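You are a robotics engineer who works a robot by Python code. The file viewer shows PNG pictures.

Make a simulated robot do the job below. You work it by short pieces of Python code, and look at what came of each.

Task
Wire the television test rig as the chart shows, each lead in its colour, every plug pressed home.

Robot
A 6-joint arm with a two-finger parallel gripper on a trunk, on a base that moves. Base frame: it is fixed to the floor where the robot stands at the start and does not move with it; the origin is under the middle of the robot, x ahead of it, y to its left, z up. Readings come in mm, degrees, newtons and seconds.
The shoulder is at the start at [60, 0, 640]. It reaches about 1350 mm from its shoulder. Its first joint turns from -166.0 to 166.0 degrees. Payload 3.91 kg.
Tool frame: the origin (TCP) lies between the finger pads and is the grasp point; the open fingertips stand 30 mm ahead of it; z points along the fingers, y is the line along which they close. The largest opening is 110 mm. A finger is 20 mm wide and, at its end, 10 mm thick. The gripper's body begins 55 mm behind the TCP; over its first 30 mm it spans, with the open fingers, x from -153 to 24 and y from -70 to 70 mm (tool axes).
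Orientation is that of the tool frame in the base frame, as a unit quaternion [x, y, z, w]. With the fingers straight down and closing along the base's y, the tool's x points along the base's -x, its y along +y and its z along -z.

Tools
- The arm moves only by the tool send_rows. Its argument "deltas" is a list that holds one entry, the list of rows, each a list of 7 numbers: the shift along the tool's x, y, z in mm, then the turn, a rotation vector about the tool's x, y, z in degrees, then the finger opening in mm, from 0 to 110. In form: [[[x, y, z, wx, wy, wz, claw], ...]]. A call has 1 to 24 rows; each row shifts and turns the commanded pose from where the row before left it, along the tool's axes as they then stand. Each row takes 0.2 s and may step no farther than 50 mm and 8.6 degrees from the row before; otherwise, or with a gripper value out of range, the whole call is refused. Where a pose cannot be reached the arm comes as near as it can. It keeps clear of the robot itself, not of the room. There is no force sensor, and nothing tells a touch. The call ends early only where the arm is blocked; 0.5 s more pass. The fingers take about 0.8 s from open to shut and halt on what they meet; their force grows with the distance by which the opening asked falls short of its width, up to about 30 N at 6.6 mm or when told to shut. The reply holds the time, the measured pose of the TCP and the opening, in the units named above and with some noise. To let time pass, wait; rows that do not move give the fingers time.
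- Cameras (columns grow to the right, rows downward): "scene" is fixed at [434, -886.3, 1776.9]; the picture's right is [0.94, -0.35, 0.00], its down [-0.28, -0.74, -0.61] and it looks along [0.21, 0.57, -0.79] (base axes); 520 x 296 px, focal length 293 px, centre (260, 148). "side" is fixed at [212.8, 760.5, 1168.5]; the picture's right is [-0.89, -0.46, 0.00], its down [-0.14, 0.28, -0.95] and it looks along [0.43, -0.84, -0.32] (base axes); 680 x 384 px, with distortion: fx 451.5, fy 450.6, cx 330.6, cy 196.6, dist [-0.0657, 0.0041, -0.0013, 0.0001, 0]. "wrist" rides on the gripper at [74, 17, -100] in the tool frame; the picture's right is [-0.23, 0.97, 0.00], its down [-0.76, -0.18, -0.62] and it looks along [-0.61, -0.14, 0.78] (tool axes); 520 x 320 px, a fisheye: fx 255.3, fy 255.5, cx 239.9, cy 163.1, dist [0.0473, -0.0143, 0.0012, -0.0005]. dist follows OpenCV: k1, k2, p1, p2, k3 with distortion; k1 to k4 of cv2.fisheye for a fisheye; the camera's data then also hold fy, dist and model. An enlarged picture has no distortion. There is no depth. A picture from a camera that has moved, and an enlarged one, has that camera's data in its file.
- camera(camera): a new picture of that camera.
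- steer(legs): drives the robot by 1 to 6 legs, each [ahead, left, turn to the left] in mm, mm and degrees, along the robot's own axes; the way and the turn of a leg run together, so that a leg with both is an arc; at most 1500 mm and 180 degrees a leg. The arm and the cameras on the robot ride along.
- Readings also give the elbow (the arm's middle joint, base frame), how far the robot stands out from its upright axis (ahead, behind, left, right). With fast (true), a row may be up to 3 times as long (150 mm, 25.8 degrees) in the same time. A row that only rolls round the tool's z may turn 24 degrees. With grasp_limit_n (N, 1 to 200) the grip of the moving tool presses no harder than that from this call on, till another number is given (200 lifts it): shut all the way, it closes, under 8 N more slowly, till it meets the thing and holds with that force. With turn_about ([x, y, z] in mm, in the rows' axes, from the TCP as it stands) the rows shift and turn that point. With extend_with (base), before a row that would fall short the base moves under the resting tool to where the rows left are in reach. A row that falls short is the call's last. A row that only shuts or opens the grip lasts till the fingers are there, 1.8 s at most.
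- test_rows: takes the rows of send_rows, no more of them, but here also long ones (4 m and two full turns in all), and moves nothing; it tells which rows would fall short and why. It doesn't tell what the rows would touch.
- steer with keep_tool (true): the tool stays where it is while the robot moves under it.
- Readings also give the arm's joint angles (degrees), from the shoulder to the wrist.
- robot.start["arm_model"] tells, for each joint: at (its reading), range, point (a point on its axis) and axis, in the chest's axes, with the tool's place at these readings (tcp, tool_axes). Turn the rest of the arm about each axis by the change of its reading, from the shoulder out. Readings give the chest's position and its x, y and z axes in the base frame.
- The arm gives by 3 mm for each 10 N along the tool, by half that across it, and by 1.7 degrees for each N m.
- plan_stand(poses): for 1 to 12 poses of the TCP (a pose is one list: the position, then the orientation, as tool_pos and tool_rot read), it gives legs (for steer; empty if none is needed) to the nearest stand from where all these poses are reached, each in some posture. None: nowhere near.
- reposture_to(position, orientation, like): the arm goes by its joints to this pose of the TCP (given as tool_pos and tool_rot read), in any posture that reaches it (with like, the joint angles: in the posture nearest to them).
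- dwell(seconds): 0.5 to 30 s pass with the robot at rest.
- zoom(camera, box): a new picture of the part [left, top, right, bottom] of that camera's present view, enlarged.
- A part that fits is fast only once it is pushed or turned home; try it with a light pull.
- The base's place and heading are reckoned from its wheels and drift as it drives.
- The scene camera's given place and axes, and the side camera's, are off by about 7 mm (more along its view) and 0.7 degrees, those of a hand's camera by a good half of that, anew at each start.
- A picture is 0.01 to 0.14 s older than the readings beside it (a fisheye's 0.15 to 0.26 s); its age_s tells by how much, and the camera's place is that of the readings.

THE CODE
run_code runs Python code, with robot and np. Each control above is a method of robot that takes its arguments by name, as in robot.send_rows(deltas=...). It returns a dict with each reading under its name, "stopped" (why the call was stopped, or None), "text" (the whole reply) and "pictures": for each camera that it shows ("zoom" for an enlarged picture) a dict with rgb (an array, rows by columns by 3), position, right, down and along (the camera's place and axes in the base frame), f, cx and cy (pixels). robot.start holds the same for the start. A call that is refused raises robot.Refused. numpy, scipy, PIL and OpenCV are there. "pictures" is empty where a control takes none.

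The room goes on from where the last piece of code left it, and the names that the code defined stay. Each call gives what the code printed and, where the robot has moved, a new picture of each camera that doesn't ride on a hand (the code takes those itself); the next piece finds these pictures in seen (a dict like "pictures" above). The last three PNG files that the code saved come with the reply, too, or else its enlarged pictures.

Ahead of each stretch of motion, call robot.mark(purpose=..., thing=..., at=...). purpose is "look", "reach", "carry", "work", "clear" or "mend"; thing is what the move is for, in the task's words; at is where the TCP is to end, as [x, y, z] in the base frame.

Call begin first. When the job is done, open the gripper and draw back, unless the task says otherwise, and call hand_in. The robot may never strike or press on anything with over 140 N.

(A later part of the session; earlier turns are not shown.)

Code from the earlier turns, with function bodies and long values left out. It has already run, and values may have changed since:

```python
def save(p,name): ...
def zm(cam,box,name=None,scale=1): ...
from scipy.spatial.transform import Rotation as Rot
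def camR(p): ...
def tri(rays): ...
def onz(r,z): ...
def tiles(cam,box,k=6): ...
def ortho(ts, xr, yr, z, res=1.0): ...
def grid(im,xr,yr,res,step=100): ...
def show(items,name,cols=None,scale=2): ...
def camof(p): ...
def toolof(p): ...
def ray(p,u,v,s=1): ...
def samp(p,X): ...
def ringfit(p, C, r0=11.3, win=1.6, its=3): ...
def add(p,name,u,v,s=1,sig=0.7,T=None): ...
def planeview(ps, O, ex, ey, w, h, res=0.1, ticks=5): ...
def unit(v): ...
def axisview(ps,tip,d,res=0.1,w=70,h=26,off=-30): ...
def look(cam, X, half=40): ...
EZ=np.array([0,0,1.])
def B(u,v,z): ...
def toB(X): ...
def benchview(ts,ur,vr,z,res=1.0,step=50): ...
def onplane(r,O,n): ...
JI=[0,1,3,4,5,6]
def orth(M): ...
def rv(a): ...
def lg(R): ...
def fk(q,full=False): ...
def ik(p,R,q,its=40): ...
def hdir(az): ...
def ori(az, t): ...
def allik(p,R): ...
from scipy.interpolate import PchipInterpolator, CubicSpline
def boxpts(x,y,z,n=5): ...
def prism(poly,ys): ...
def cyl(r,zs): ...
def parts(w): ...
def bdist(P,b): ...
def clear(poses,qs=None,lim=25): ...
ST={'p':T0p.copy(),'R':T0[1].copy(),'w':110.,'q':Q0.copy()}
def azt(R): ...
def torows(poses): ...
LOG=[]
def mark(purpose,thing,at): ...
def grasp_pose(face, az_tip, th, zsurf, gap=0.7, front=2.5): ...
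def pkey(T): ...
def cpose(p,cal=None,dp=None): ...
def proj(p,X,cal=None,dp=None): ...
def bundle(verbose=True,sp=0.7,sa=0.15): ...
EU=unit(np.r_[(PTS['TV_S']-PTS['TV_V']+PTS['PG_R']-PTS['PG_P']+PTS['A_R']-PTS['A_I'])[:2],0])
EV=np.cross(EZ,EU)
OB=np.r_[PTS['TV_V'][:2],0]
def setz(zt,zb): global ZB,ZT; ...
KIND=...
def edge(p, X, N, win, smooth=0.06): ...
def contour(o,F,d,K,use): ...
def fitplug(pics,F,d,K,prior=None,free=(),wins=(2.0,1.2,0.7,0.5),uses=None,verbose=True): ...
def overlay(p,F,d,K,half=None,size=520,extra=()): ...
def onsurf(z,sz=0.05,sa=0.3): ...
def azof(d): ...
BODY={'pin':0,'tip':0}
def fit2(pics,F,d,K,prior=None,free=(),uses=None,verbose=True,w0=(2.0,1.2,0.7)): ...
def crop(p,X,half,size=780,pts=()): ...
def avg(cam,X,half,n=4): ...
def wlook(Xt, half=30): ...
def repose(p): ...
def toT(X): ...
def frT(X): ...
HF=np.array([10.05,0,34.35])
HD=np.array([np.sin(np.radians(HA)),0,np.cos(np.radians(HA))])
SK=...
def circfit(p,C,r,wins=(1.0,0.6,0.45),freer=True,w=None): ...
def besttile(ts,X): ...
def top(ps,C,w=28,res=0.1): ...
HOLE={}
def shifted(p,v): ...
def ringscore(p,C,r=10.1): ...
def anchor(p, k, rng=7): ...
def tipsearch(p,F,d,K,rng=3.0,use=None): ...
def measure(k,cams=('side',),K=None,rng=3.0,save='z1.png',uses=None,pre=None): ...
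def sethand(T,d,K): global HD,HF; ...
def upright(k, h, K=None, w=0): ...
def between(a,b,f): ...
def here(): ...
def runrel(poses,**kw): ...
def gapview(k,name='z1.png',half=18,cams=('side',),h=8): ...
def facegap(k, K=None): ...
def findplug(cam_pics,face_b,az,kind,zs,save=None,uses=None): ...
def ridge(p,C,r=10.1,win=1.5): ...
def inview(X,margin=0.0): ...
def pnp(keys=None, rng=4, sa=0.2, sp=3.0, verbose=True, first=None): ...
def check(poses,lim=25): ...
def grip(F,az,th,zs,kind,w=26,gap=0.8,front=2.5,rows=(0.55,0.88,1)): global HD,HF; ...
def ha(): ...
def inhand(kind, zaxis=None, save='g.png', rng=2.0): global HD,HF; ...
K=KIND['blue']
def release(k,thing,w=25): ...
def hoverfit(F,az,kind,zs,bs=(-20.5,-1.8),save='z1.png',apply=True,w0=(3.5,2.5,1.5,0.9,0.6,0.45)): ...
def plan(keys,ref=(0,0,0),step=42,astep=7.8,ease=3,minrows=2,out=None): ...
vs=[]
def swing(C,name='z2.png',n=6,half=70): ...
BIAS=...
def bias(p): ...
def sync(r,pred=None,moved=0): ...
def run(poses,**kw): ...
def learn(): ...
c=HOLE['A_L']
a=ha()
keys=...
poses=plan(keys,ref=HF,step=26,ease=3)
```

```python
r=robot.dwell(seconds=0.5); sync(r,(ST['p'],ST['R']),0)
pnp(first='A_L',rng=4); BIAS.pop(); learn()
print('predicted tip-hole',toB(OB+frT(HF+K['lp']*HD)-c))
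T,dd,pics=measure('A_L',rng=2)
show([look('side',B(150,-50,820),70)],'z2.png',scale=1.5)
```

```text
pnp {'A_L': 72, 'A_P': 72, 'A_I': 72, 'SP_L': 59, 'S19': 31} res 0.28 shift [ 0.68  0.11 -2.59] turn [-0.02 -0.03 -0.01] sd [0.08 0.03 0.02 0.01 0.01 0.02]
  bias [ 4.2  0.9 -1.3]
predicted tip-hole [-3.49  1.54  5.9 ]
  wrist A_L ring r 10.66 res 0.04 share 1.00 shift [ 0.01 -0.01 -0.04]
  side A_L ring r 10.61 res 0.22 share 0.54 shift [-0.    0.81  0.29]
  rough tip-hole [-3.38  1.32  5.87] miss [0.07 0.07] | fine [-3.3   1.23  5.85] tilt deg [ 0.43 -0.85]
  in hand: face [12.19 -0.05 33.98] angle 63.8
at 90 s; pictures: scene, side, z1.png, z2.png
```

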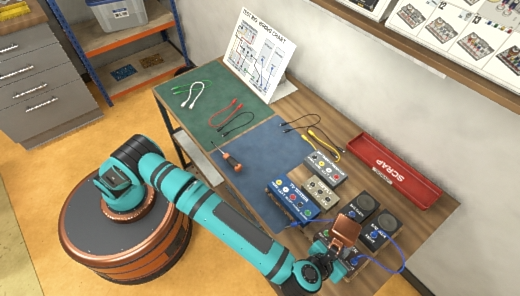

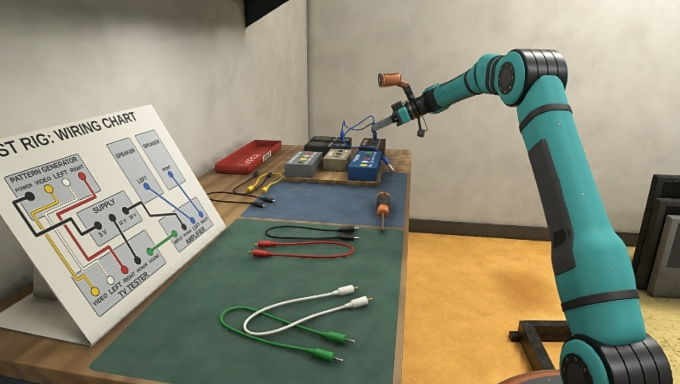

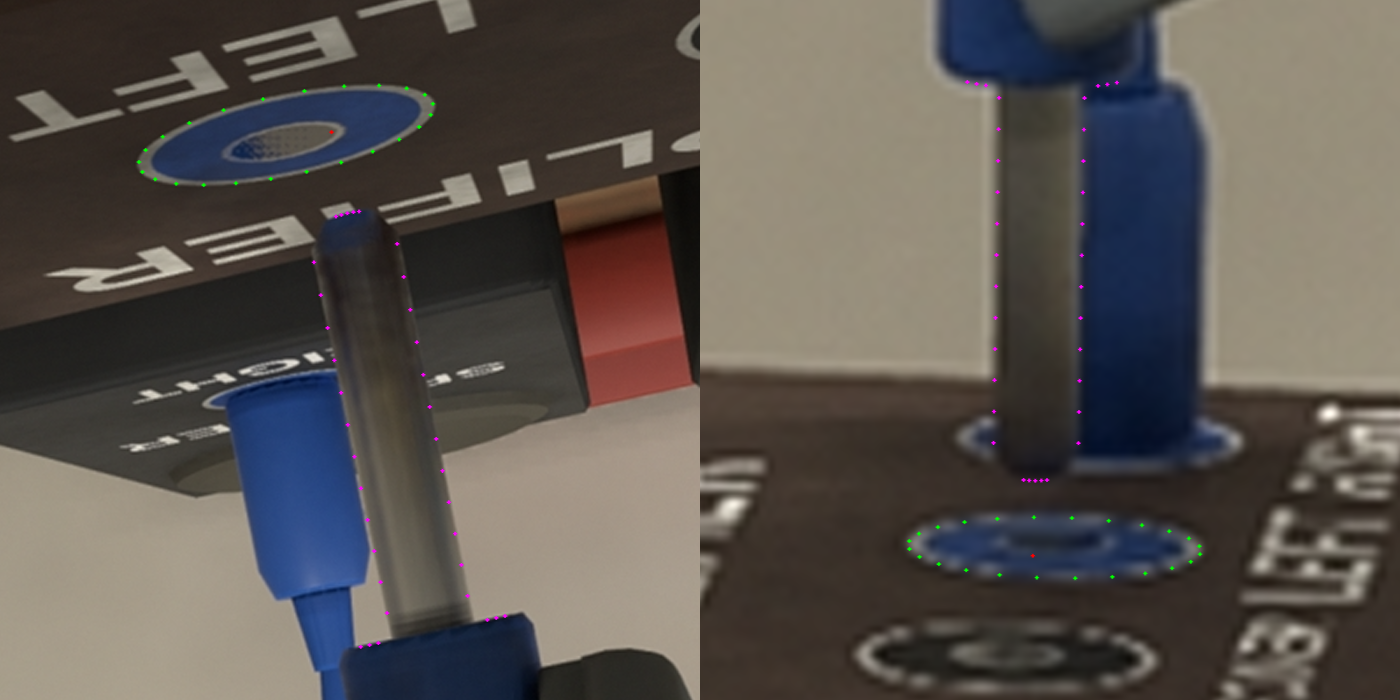

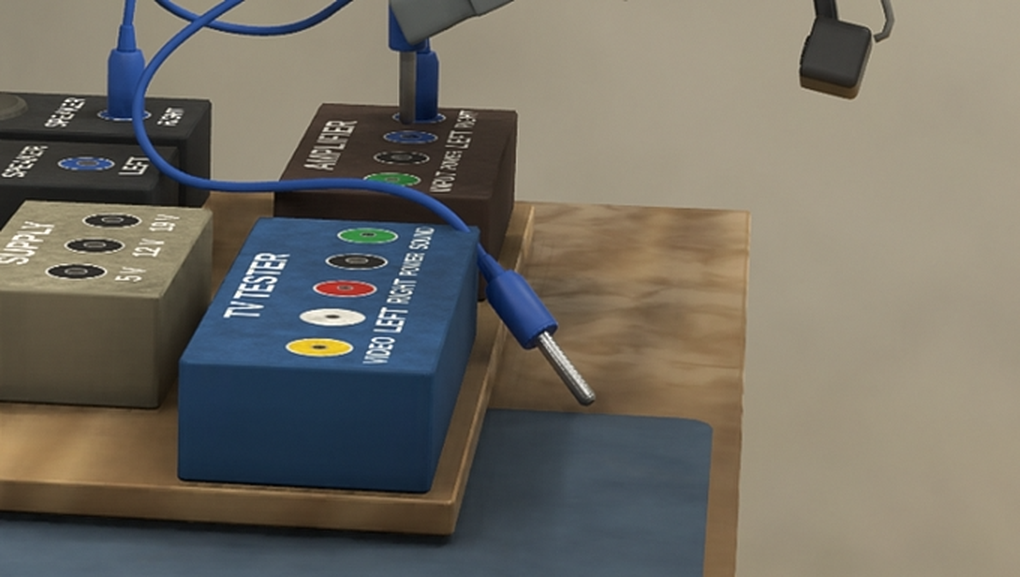

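```python
def run(poses,settle=True,**kw):
    rows=torows(poses); moved=np.linalg.norm(poses[-1][0]-ST['p'])+300*np.linalg.norm(lg(poses[-1][1]@ST['R'].T))
    for i in range(0,len(rows),24):
        r=robot.send_rows(deltas=[rows[i:i+24]],**kw)
        if r['stopped'] or 'out of reach' in r['text']: print('STOPPED',r['stopped'],r['text']); break
    if settle: r=robot.dwell(seconds=0.5)
    sync(r,poses[-1],moved); ST['w']=poses[-1][2]; LOG.append((poses[-1],dict(ST)))
    print('t',r['t'],'read-plan',toB(ST['pm'])-toB(poses[-1][0]),np.degrees(lg(ST['Rm']@poses[-1][1].T)),'width',r['width'],'q',ST['q'])
    return r
BIAS[:5]=[((150,10,880),(2.3,1.0,-1.0)),((320,120,895),(5.0,0.4,-1.2)),((360,-20,890),(4.3,-0.3,-0.8)),((-590,120,830),(-0.3,-0.2,-0.8)),((-270,140,830),(0,1,-0.5))]
sethand(T,unit(2*dd+ST['R']@HD),K)
mark('work','press the blue plug into amplifier LEFT',upright('A_L',-29.5)[0])
r=runrel([upright('A_L',h) for h in (3.5,1.5,-1.5,-5,-9)]); w=gapview('A_L',half=24,h=14); facegap('A_L');
```

```text
t 91.7 read-plan [ 0.36  0.17 -0.45] [ 0.11 -0.14 -0.04] width 12.8 q [ 55.   35.7  71.5  68.4  66.4 -98.3]
  slip along plug [0.   0.   0.01 0.04 0.01 0.03]
at 92 s; pictures: scene, side, z1.png
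```

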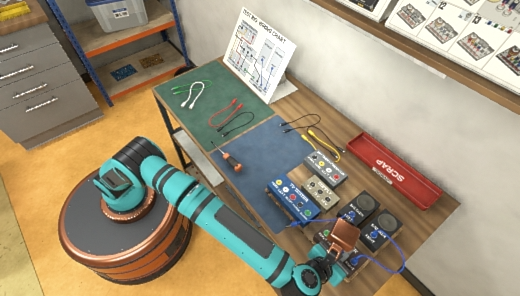

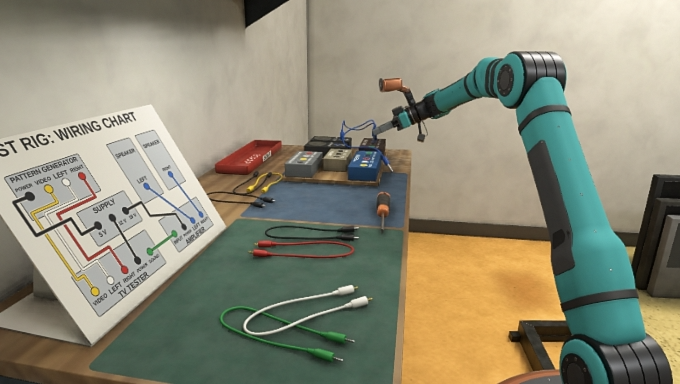

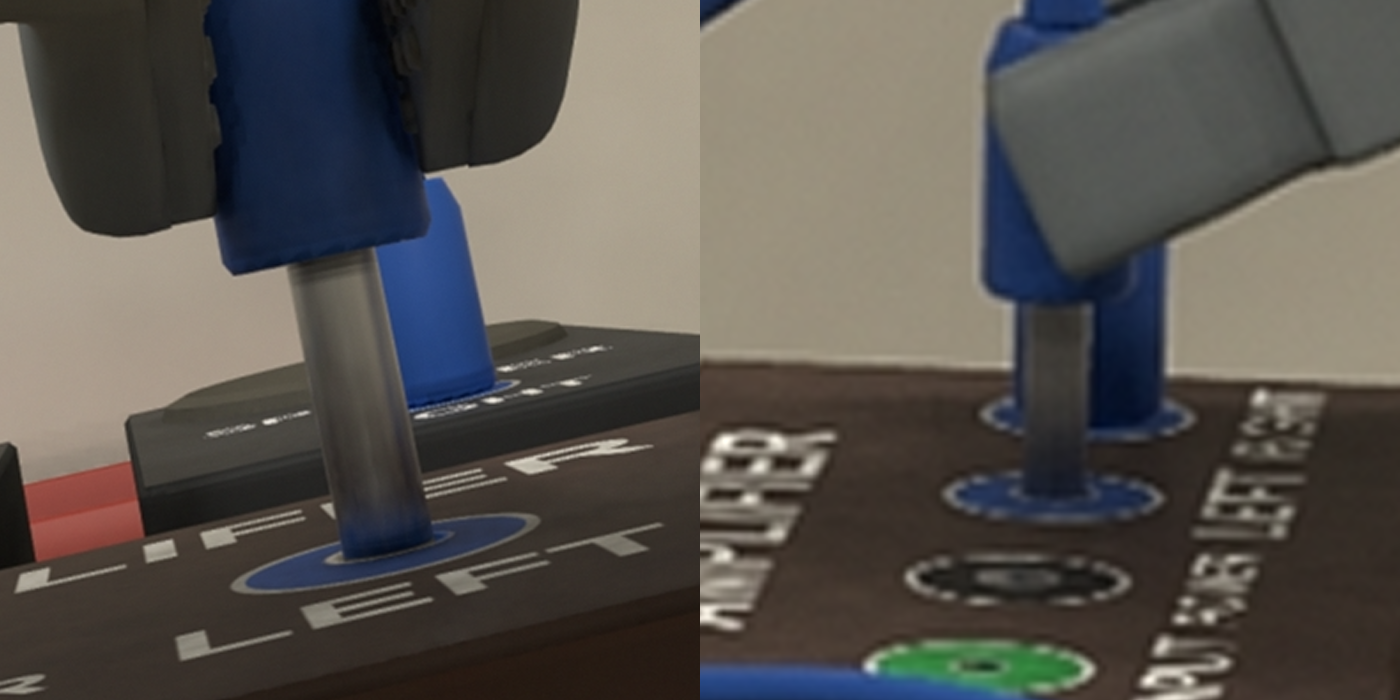

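```python
def press(k,start,over=7.0,pull=2.0):
    lp=KIND[SK[k]]['lp']; n=max(1,int(np.ceil((start+lp)/6.5)))
    hs=list(np.linspace(start,-lp,n+1)[1:])+[-lp-over*0.55,-lp-over,-lp-over]
    r=runrel([upright(k,h) for h in hs],settle=False)
    r=runrel([upright(k,h) for h in (-lp-2.5,-lp+pull)]); return r
r=press('A_L',-9); w=gapview('A_L',half=16,h=6)
pc=look('scene',B(150,-60,810),45); ps=look('side',B(150,-60,810),45)
qc,ic=crop(pc,B(150,-60,810),45,750); qs,is_=crop(ps,B(150,-60,810),45,750); show([ic,is_],'z2.png',scale=1)
```

```text
t 93.2 read-plan [-2.06  0.75  6.03] [ 0.1  -0.74 -0.08] width 12.8 q [  55.1   36.2   73.    69.8   65.7 -100.8]
t 94.6 read-plan [-1.12  0.77 -2.93] [ 0.25  0.03 -0.  ] width 12.8 q [ 55.   36.1  72.7  68.9  65.9 -99.9]
at 95 s; pictures: scene, side, z1.png, z2.png
```

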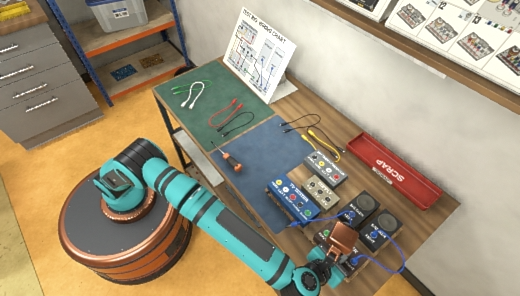

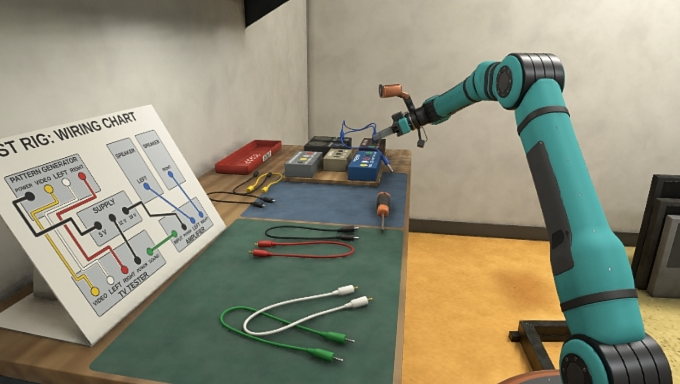

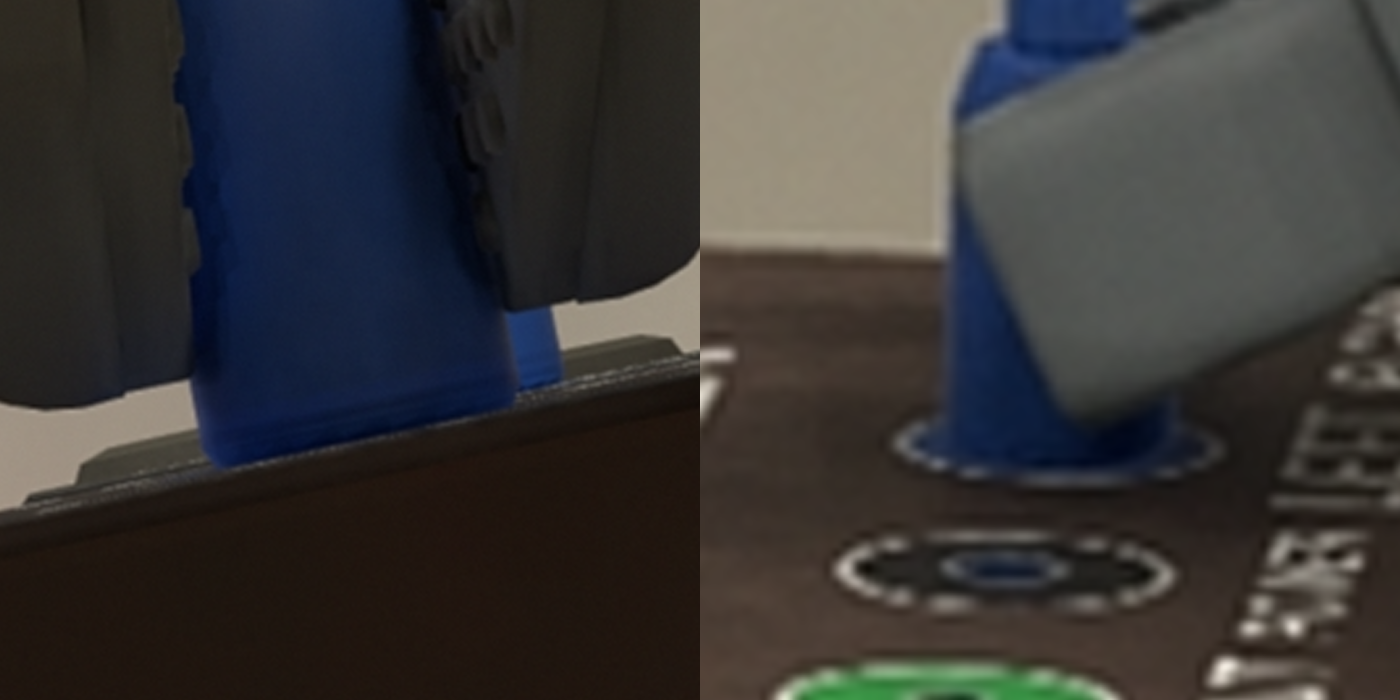

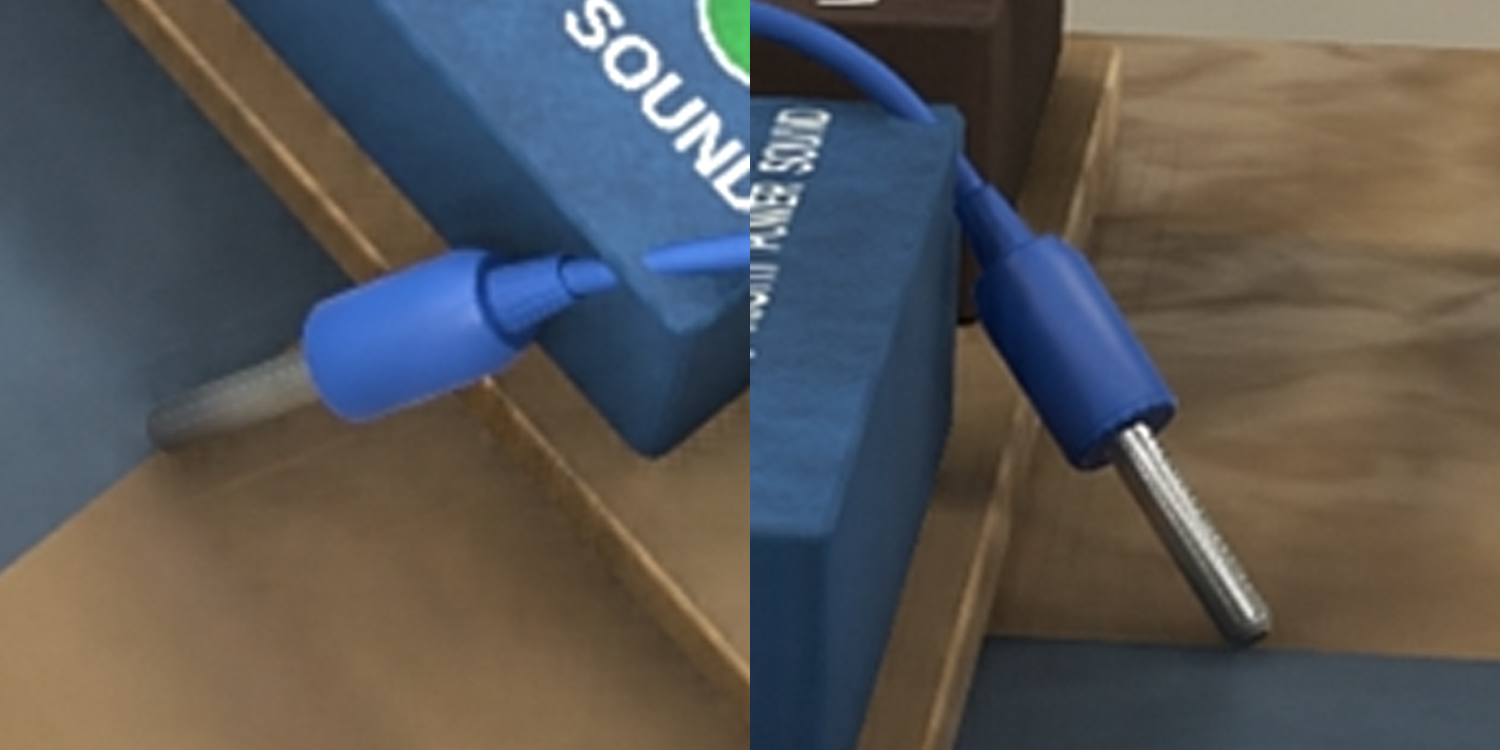

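```python
tp,e1=tri([ray(qc,157,432),ray(qs,500,633)]); re,e2=tri([ray(qc,575,277),ray(qs,222,192)]); d=unit(tp-re); print(toB(tp),toB(re),e1,e2,np.linalg.norm(tp-re))
F,d,_=fitplug([pc,ps],tp-29.5*d,d,K,None,wins=(1.5,0.9,0.6),uses=[BODY,BODY]); print(toB(F),azof(d),np.degrees(np.arcsin(d[2])))
show([overlay(p,F,d,K) for p in (pc,ps)],'z1.png',scale=1)
def grasp3(F,d,a,roll,front=3.0,h=7.5):
    # plug at angle a from the fingers; roll about the plug's axis (0: hand straight above the plug)
    up=unit(EZ-(EZ@d)*d); up=rv(np.radians(roll)*d)@up; ar=np.radians(a)
    z=np.cos(ar)*d-np.sin(ar)*up; x=np.sin(ar)*d+np.cos(ar)*up; R=np.array([x,np.cross(z,x),z]).T
    c1=R@np.array([10,0,30.]); c2=R@np.array([-10,0,30.])
    p=F+d*(-front-c1@d)+up*(-h-c2@up); return p,R
print(grasp3(B(0,0,789),hdir(180),60,0,2.5,6.7)[0],grasp_pose(B(0,0,789),180,30,781.5)[0])
for a in (50,55):
  for roll in (-90,-60,-30,0,30,60,90):
    p,R=grasp3(F,d,a,roll); sol=[s for s in allik(p,R) if s[0][4]>0]; print(a,roll,'z',toB(OB+R[:,2]),sol,{k:v[0] for k,v in clear([(p,R,27)],None,8).items()})
```

```text
[132.19 -76.99 783.69] [160.47 -40.01 829.2 ] [0.026982037307638408, 0.026982037307670365] [0.22468458789700674, 0.2246845878970993] 65.10702730362804
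fit: n 81 median 0.5 sd [0.12 0.09 0.13 0.29 0.36] {}
[144.59 -60.7  803.98] -127.1086076531512 -44.30657383345535
[ 703.09 -411.11  813.28] [ 703.09 -411.11  813.18]
50 -90 z [-0.89  0.1  -0.45] [([48, 47, 58, 36, 129, -87], 'LIM')] {('tips', 'TV'): -4.4, ('tips', 'board'): -1.4, ('tips', 'table'): 7.8, ('fing', 'TV'): 2.3, ('fing', 'AMP'): -2.1, ('fing', 'board'): 5.5, ('rail', 'AMP'): -16.7, ('rail', 'board'): 6.8}
50 -60 z [-0.65  0.25 -0.72] [([49, 38, 68, 31, 106, -71], 'ok')] {('tips', 'TV'): 3.0, ('tips', 'board'): 3.5}
50 -30 z [-0.3   0.23 -0.92] [([47, 29, 77, 20, 84, -51], 'ok')] {('tips', 'TV'): 1.6}
50 0 z [ 0.05  0.06 -1.  ] [([41, 24, 84, 2, 69, -22], 'ok')] {('tips', 'TV'): -5.1, ('fing', 'TV'): 1.1}
50 30 z [ 0.31 -0.23 -0.92] [([35, 23, 87, -24, 66, 15], 'ok')] {('tips', 'TV'): -10.0, ('tips', 'board'): 5.0, ('fing', 'TV'): -11.7}
50 60 z [ 0.41 -0.55 -0.72] [([30, 27, 85, -44, 78, 46], 'ok')] {('tips', 'TV'): -17.5, ('tips', 'board'): -2.6, ('fing', 'TV'): -21.2, ('rail', 'TV'): -4.9}
50 90 z [ 0.33 -0.83 -0.45] [([28, 35, 80, -56, 98, 69], 'ok')] {('tips', 'TV'): -17.2, ('tips', 'board'): -1.4, ('tips', 'table'): 7.8, ('fing', 'TV'): -28.9, ('fing', 'board'): -0.7, ('rail', 'TV'): -12.8, ('rail', 'SUP'): -17.5, ('rail', 'board'): 2.4, ('cam', 'TV'): 6.7, ('cam', 'SUP'): -7.7, ('cam', 'board'): 2.4, ('wrist', 'SUP'): 3.7}
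55 -90 z [-0.9   0.17 -0.4 ] [([49, 46, 60, 41, 128, -85], 'LIM')] {('tips', 'TV'): -5.0, ('tips', 'board'): -1.0, ('tips', 'table'): 7.8, ('fing', 'TV'): 3.9, ('fing', 'AMP'): 3.2, ('fing', 'board'): 4.8, ('rail', 'AMP'): -15.2, ('rail', 'board'): 6.9}
55 -60 z [-0.64  0.33 -0.69] [([50, 37, 70, 35, 104, -71], 'ok')] {('tips', 'TV'): 2.4, ('tips', 'board'): 4.3}
55 -30 z [-0.28  0.31 -0.91] [([47, 28, 80, 24, 81, -52], 'ok')] {('tips', 'TV'): 1.0}
55 0 z [ 0.1   0.13 -0.99] [([42, 22, 87, 4, 63, -23], 'ok')] {('tips', 'TV'): -5.7, ('fing', 'TV'): 1.6}
55 30 z [ 0.38 -0.18 -0.91] [([35, 21, 90, -26, 60, 16], 'ok')] {('tips', 'TV'): -10.0, ('tips', 'board'): 4.1, ('fing', 'TV'): -12.2}
55 60 z [ 0.49 -0.53 -0.69] [([29, 26, 88, -48, 74, 49], 'ok')] {('tips', 'TV'): -17.5, ('tips', 'board'): -3.1, ('fing', 'TV'): -21.1, ('rail', 'TV'): -8.7}
55 90 z [ 0.41 -0.82 -0.4 ] [([27, 34, 82, -60, 96, 71], 'ok')] {('tips', 'TV'): -17.1, ('tips', 'board'): -1.3, ('tips', 'table'): 7.8, ('fing', 'TV'): -31.6, ('fing', 'board'): -2.1, ('rail', 'TV'): -17.4, ('rail', 'SUP'): -20.0, ('rail', 'board'): -2.2, ('cam', 'TV'): -0.5, ('cam', 'SUP'): -0.3, ('cam', 'board'): -6.5, ('cam', 'table'): 8.0, ('wrist', 'SUP'): -3.4, ('wrist', 'PG'): 6.6}
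at 95 s; pictures: z1.png
```

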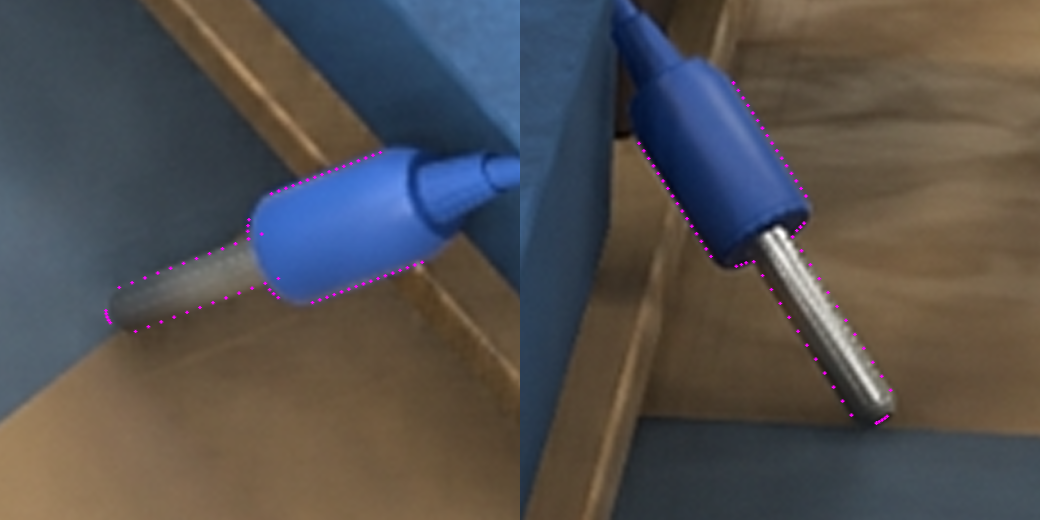

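```python
def ori3(az,t,r=0): return ori(az,t)@rv(np.array([np.radians(r),0,0]))
def azt3(R):
    r=np.arctan(R[2,1]/R[2,2]); az,t=azt(R@rv(np.array([-r,0,0]))); return az,t,np.degrees(r)
def plan(keys,ref=(0,0,0),step=42,astep=7.8,ease=3,minrows=2,out=None):
    ref=np.array(ref,float); az0,t0,r0=azt3(ST['R']); az0+=360*np.round((keys[0][1]-az0)/360); out=out or ease
    K=np.array([np.r_[toB(ST['p']+ST['R']@ref),az0,t0,ST['w'],r0]]+[np.r_[toB(k[0]),k[1],k[2],k[3],k[4] if len(k)>4 else 0] for k in keys])
    d=np.diff(K,axis=0); c=np.maximum(np.linalg.norm(d[:,:3],axis=1)/step,np.linalg.norm(d[:,[3,4,6]],axis=1)/astep)+1e-3
    s=np.r_[0,np.cumsum(c**0.8)]; f=PchipInterpolator(s,K); ss=np.linspace(0,s[-1],400)
    def pose(v):
        R=ori3(v[3],v[4],v[6]); return B(*v[:3])-R@ref,R
    Ps=[pose(v) for v in f(ss)]
    cc=np.r_[0,np.cumsum([max(np.linalg.norm(b[0]-a[0])/step,np.degrees(np.linalg.norm(lg(a[1].T@b[1])))/astep) for a,b in zip(Ps,Ps[1:])])]+np.linspace(0,1e-6,400)
    for n in range(minrows,200):
        wv=np.minimum(1,np.minimum((np.arange(n)+1)/ease,(n-np.arange(n))/out))
        if wv.sum()>=cc[-1]: break
    sk=np.interp(np.cumsum(wv)/wv.sum()*cc[-1],cc,ss)
    return [pose(f(x))+(float(np.clip(f(x)[5],0,110)),) for x in sk]
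def key(p,R,w,near=None):
    az,t,r=azt3(R)
    if near is not None: az+=360*np.round((near-az)/360)
    return (p,az,t,w,r)
for roll in (-38,-44,-50):
  for h in (7.5,9):
    p,R=grasp3(F,d,54,roll,3,h); print(roll,h,np.round(azt3(R)),toB(OB+R[:,1]),{k:v[0] for k,v in clear([(p,R,26),(p,R,13)],None,9).items()})
pg,Rg=grasp3(F,d,54,-45,3,8.5); up=rv(np.radians(-45)*d)@unit(EZ-(EZ@d)*d); back=unit(up+0.5*EZ); print(toB(OB+back))
kh=key(pg+26*back,Rg,30,near=90); print(kh)
p0=ST['p']+[0,0,-2]
keys=[(p0-28*EV+[0,0,24],90,ha()-1,26),(B(250,-95,915),95,25,30,kh[4]*0.5),kh]
print(keys)
```

```text
-38 7.5 [ 75.  14. -27.] [-0.89  0.13  0.44] {('tips', 'TV'): 3.6, ('tips', 'board'): 7.5}
-38 9 [ 75.  14. -27.] [-0.89  0.13  0.44] {('tips', 'TV'): 2.4, ('tips', 'board'): 6.3}
-44 7.5 [ 78.  15. -31.] [-0.87  0.05  0.5 ] {('tips', 'TV'): 5.5, ('tips', 'board'): 6.1}
-44 9 [ 78.  15. -31.] [-0.87  0.05  0.5 ] {('tips', 'TV'): 4.3, ('tips', 'board'): 5.3}
-50 7.5 [ 81.  17. -35.] [-0.84 -0.04  0.55] {('tips', 'TV'): 5.7, ('tips', 'board'): 5.3}
-50 9 [ 81.  17. -35.] [-0.84 -0.04  0.55] {('tips', 'TV'): 4.5, ('tips', 'board'): 4.6}
[ 0.2  -0.62  0.76]
(array([ 669.39, -569.49,  854.73]), np.float64(78.44574015311035), np.float64(15.525569562201587), 30, np.float64(-31.680205178806))
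[(array([ 738.39, -709.03,  886.56]), 90, 62.52623157991207, 26), (array([ 677.05, -652.88,  915.  ]), 95, 25, 30, np.float64(-15.840102589403)), (array([ 669.39, -569.49,  854.73]), np.float64(78.44574015311035), np.float64(15.525569562201587), 30, np.float64(-31.680205178806))]
at 95 s; pictures: none, as the robot has not moved
```

```python
k0=release('A_L','blue plug in amplifier LEFT',24)
keys=[k0,(B(250,-92,912),86,36,28,-16),(pg+52*back+8*EU,79,17,30,-30),kh]
poses=plan(keys,step=36)
if check(poses,15):
    mark('reach','second blue lead, second plug',pg); r=run(poses)
    S_=dict(ST); pnp(rng=4)
    w=wlook(toT(F-6*d),33); pc=look('scene',F,45); ps=look('side',F,45)
    show([overlay(p,F,d,K) for p in (w,pc,ps)],'z1.png',scale=1); show([robot.camera(camera='wrist')['pictures']['wrist']],'z2.png')
```

```text
t 95.8 read-plan [-1.23 -1.81  1.4 ] [ 0.29  0.1  -0.07] width 23.7 q [ 55.1  36.   72.7  68.8  66.1 -99.7]
rows 11 max step 30.5 7.6 | q min [ 50.  31.  68.  29.  67. -99.] max [ 57.  35.  73.  68.  95. -63.] end [ 50.  31.  73.  29.  95. -63.] dq [1. 1. 2. 8. 5. 5.] 
near: {('tips', 'AMP'): (11.4, 0), ('tips', 'plug A_R'): (8.9, 0), ('tips', 'plug A_L'): (4.9, 0)}
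t 99.1 read-plan [ 1.17 -0.79  2.67] [0.26 0.17 0.11] width 29.8 q [ 50.1  31.3  73.3  29.3  94.9 -62.5]
  pnp {'TV_S': 72, 'TV_R': 72, 'TV_V': 72, 'S5': 72} res 0.14 shift [0.6  0.26 1.12] turn [-0.1   0.    0.04] sd [0.12 0.05 0.07 0.02 0.02 0.03]
at 99 s; pictures: scene, side, z1.png, z2.png
```

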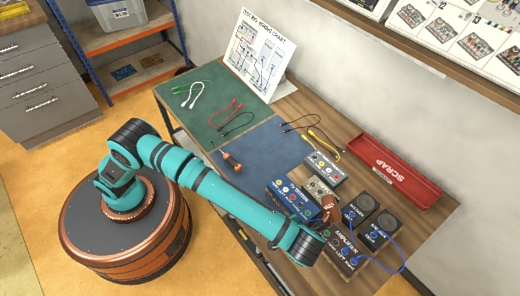

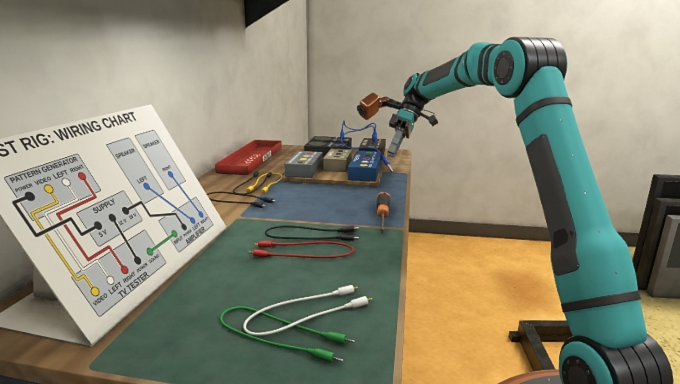

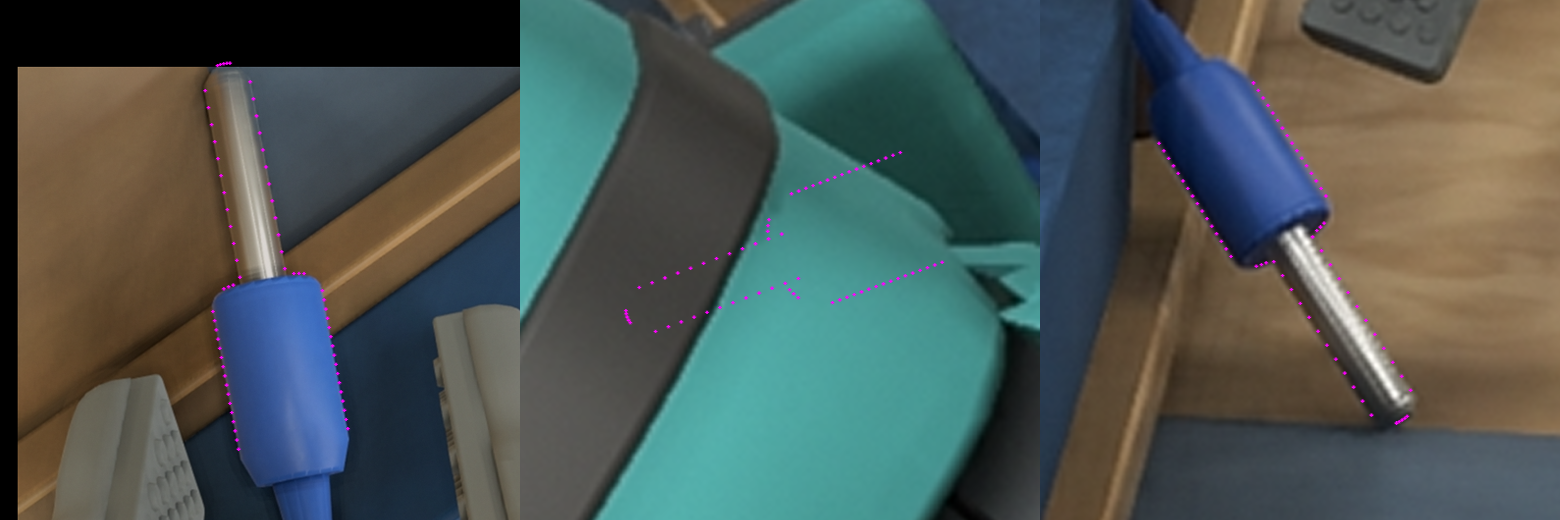

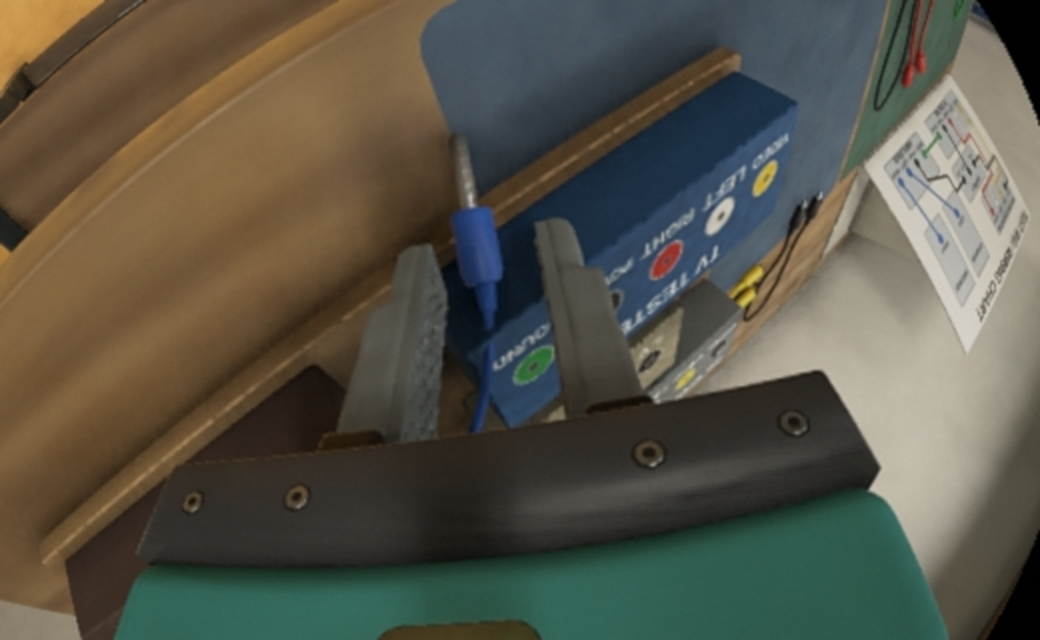

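```python
F,d,_=fitplug([w,ps],F,d,K,None,wins=(0.9,0.6,0.45),uses=[BODY,BODY]); print(toB(F),azof(d),np.degrees(np.arcsin(d[2])))
pg,Rg=grasp3(F,d,54,-45,3.2,8.5); h=here(); e=(pg,Rg,26)
poses=[between(h,e,f) for f in (0.4,0.75,0.93,1)]+[(pg,Rg,0)]
if check(poses,8):
    r=runrel(poses); HF=toT(F); HD=ST['R'].T@d; print(HF,ha())
    pnp(rng=2); w=wlook(HF+8*HD,30); ps=look('side',F,45)
    y=ST['R'][:,1]; p_=ST['p'].copy()
    F3,d3,_=fitplug([w,ps],frT(HF*[1,0,1]),ST['R']@HD,K,lambda F_,d_:[(F_-p_)@y/0.15,np.degrees(d_@y)/0.4],wins=(1.0,0.6,0.45),uses=[{'body':0,'pin':0,'tip':1},{'body':0}])
    print(toT(F3),np.degrees(np.arctan2(*(ST['R'].T@d3)[[0,2]])))
    show([overlay(p,F3,d3,K,size=700) for p in (w,ps)],'z1.png',scale=1)
```

```text
fit: n 81 median 0.51 sd [0.08 0.04 0.05 0.34 0.08] {}
[144.67 -60.38 803.92] -127.67669541081851 -44.81960256977865
rows 5 max step 11.6 0.4 | q min [ 49.  31.  74.  30.  91. -63.] max [ 50.  31.  75.  30.  94. -63.] end [ 49.  31.  75.  30.  91. -63.] dq [0. 0. 1. 0. 1. 0.] 
near: {('tips', 'TV'): (4.6, 3), ('tips', 'board'): (5.8, 3)}
t 101.3 read-plan [-0.99  0.01 -1.19] [ 0.25 -0.13  0.1 ] width 13.1 q [ 49.   31.5  75.4  30.1  91.7 -62.7]
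[10.68  0.   34.51] 54.000000000000014
  pnp {'TV_P': 72, 'TV_R': 72, 'TV_V': 72, 'S5': 72} res 0.20 shift [-0.22 -0.15 -0.17] turn [0.02 0.14 0.15] sd [0.1  0.07 0.06 0.02 0.01 0.03]
fit: n 53 median 0.64 sd [0.07 0.14 0.09 0.24 0.27] {}
[10.49 -0.1  34.62] 54.686170545778204
at 101 s; pictures: scene, side, z1.png
```

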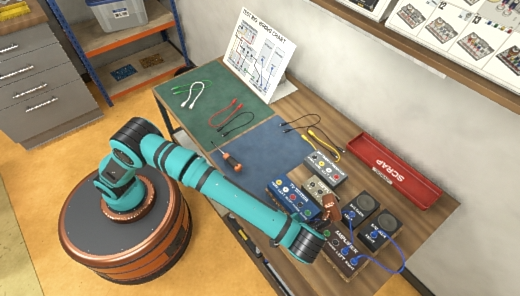

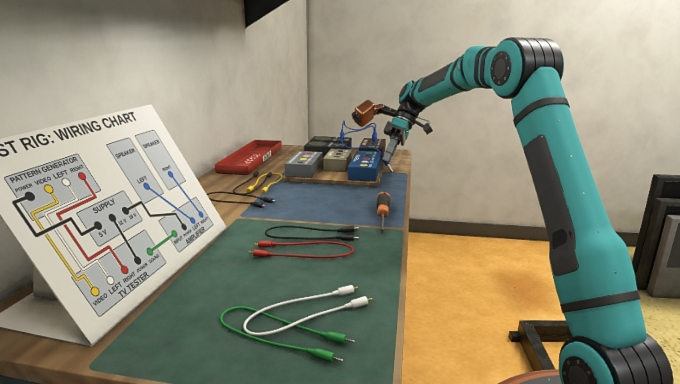

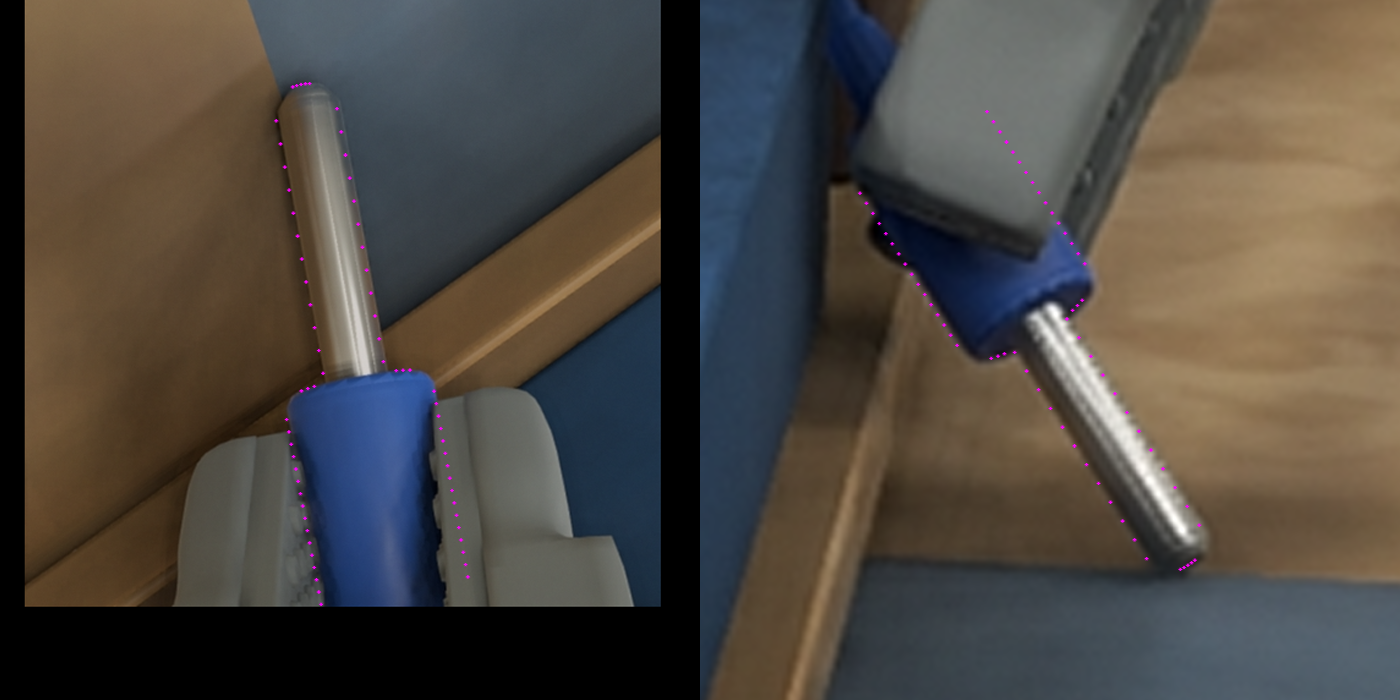

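```python
HF=toT(F3)*[1,0,1]; HD=unit((ST['R'].T@d3)*[1,0,1]); a=ha(); c=HOLE['SP_L']; f0=frT(HF); az0,t0_,r0=azt3(ST['R'])
keys=[(f0+[0,0,45]+4*EU,az0-2,t0_+1,0,r0+3),(B(190,-25,965),55,26,0,-14),(B(265,85,1030),25,44,0),(B(298,140,965),15,a,0),(B(268,126,900),15,a,0),(c+[0,0,29.5+7],15,a,0)]
poses=plan(keys,ref=HF,step=36)
if check(poses):
    mark('carry','second blue lead, second plug to speaker LEFT',poses[-1][0]); r=run(poses)
    show([look('scene',B(330,60,850),120)],'z2.png'); show([look('side',B(300,60,870),100)],'z3.png',scale=1.5)
    pnp(first='SP_L',rng=6); learn()
    print('predicted tip-hole',toB(OB+frT(HF+K['lp']*HD)-c))
    T,dd,pics=measure('SP_L',cams=('side','scene'),uses=[{'body':0},{'body':0},{'body':0,'rim':0,'p0':20}],rng=1.5)
```

```text
rows 19 max step 35.5 7.7 | q min [ 31.  22.  63. -50.  29. -62.] max [49. 31. 82. 30. 92. 63.] end [ 31.  26.  82. -50.  29.  63.] dq [ 2.  2.  6. 10.  6. 12.] 
near: {('tips', 'TV'): (5.3, 0), ('tips', 'board'): (22.8, 0), ('fing', 'TV'): (14.4, 0)}
t 106.2 read-plan [-1.25 -0.85  0.35] [ 0.23 -0.38 -0.16] width 13.1 q [ 31.1  25.9  82.6 -49.8  28.9  62.8]
  pnp {'SP_L': 72, 'A_I': 72, 'A_P': 72} res 0.28 shift [-0.68 -0.52 -0.48] turn [ 0.03  0.16 -0.1 ] sd [0.11 0.1  0.05 0.03 0.03 0.06]
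  bias [ 4.8  1.  -0.6]
predicted tip-hole [-2.05 -1.04  6.79]
  wrist SP_L ring r 10.60 res 0.05 share 1.00 shift [-0.   -0.   -0.01]
  side SP_L ring r 10.77 res 0.29 share 0.71 shift [-0.1   0.68  0.03]
  scene SP_L ring r 10.62 res 0.10 share 0.84 shift [-0.08  0.05  0.04]
  rough tip-hole [-1.99 -0.96  5.2 ] miss [1.38 1.31 0.19] | fine [-2.3  -0.82  5.29] tilt deg [-0.78  0.72]
  in hand: face [11.69  0.01 35.52] angle 55.1
at 106 s; pictures: scene, side, z2.png, z3.png, z1.png
```

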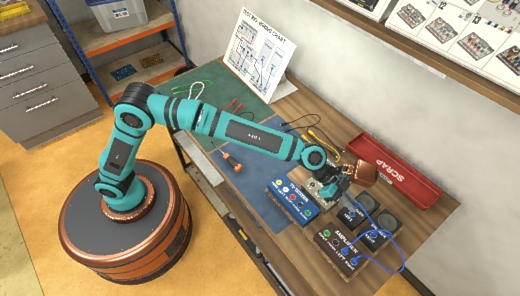

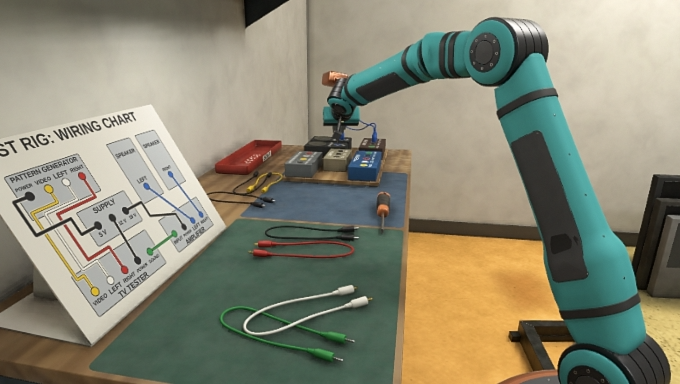

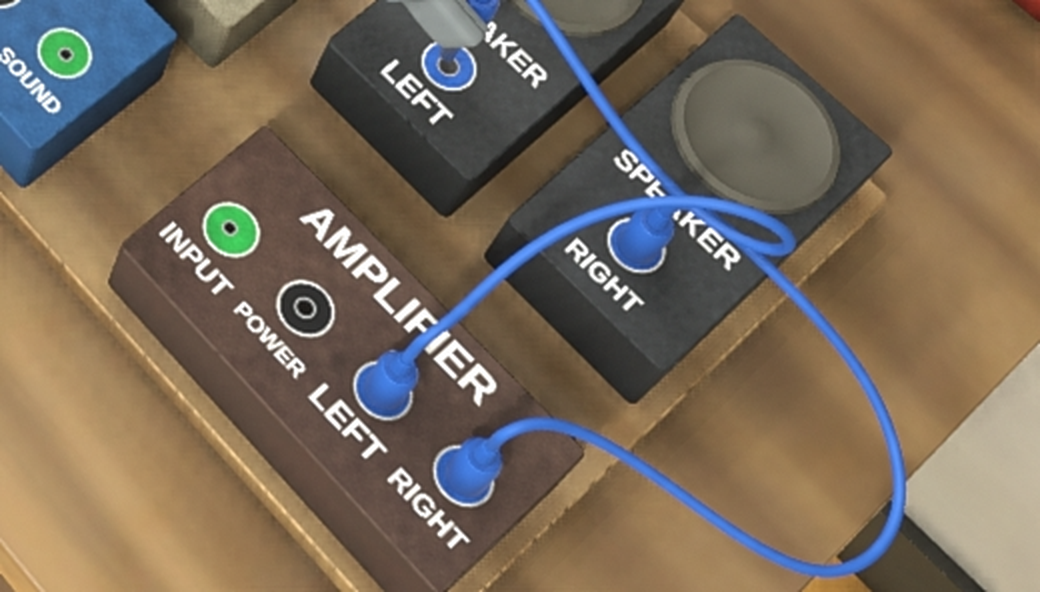

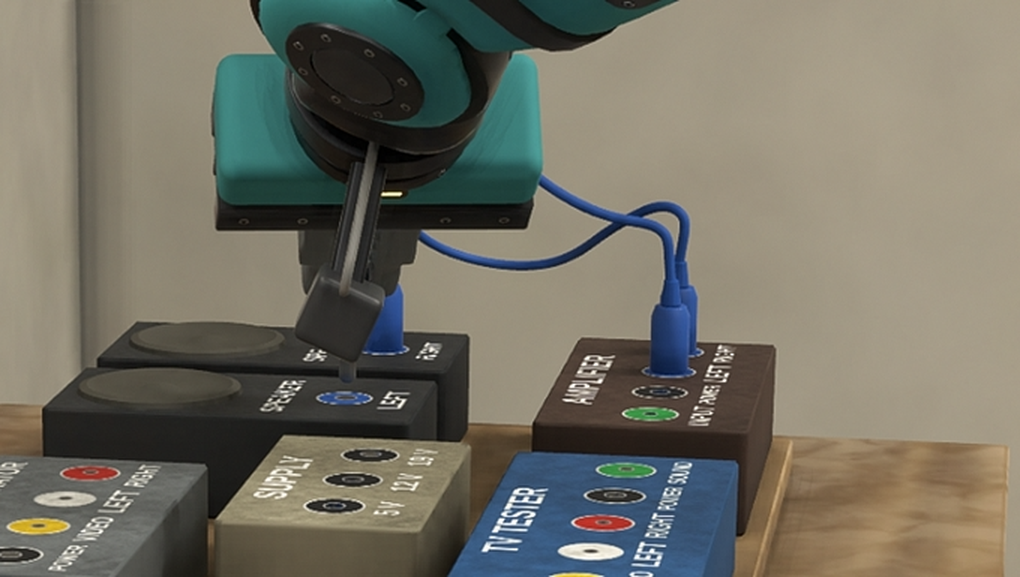

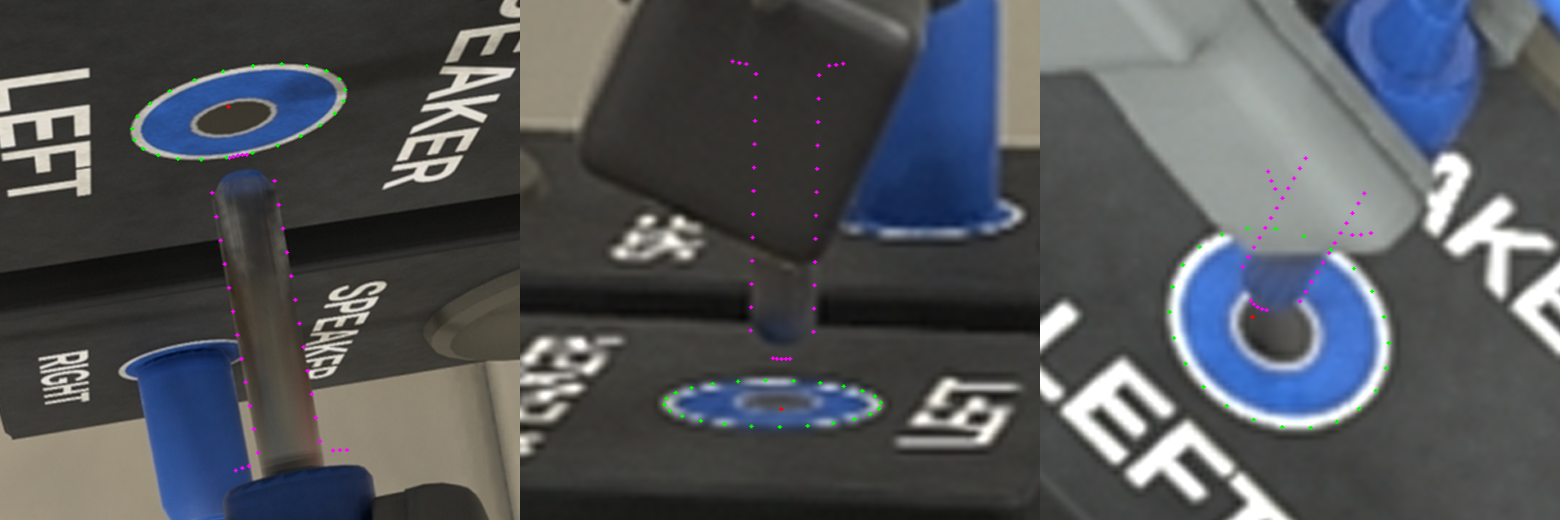

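```python
mark('work','press the blue plug into speaker LEFT',upright('SP_L',-29.5)[0])
check([upright('SP_L',-29.5)],15)
r=runrel([upright('SP_L',h) for h in (4,1.5,-1.5,-5,-9)]); w=gapview('SP_L',half=24,h=14,cams=('scene',)); facegap('SP_L');
```

```text
rows 1 max step 36.4 0.4 | q min [ 31.  27.  85. -55.  27.  69.] max [ 31.  27.  85. -55.  27.  69.] end [ 31.  27.  85. -55.  27.  69.] dq [0. 1. 2. 5. 2. 6.] 
near: {('tips', 'SPL'): (0.1, 0), ('fing', 'SPL'): (14.0, 0), ('cam', 'SUP'): (13.9, 0)}
t 108.1 read-plan [0.18 0.19 0.02] [-0.31  0.09 -0.01] width 13.1 q [ 31.   26.6  83.1 -52.4  28.6  65.2]
  slip along plug [ 1.35  1.13  2.15  0.04 -0.11 -0.28]
at 108 s; pictures: scene, side, z1.png
```

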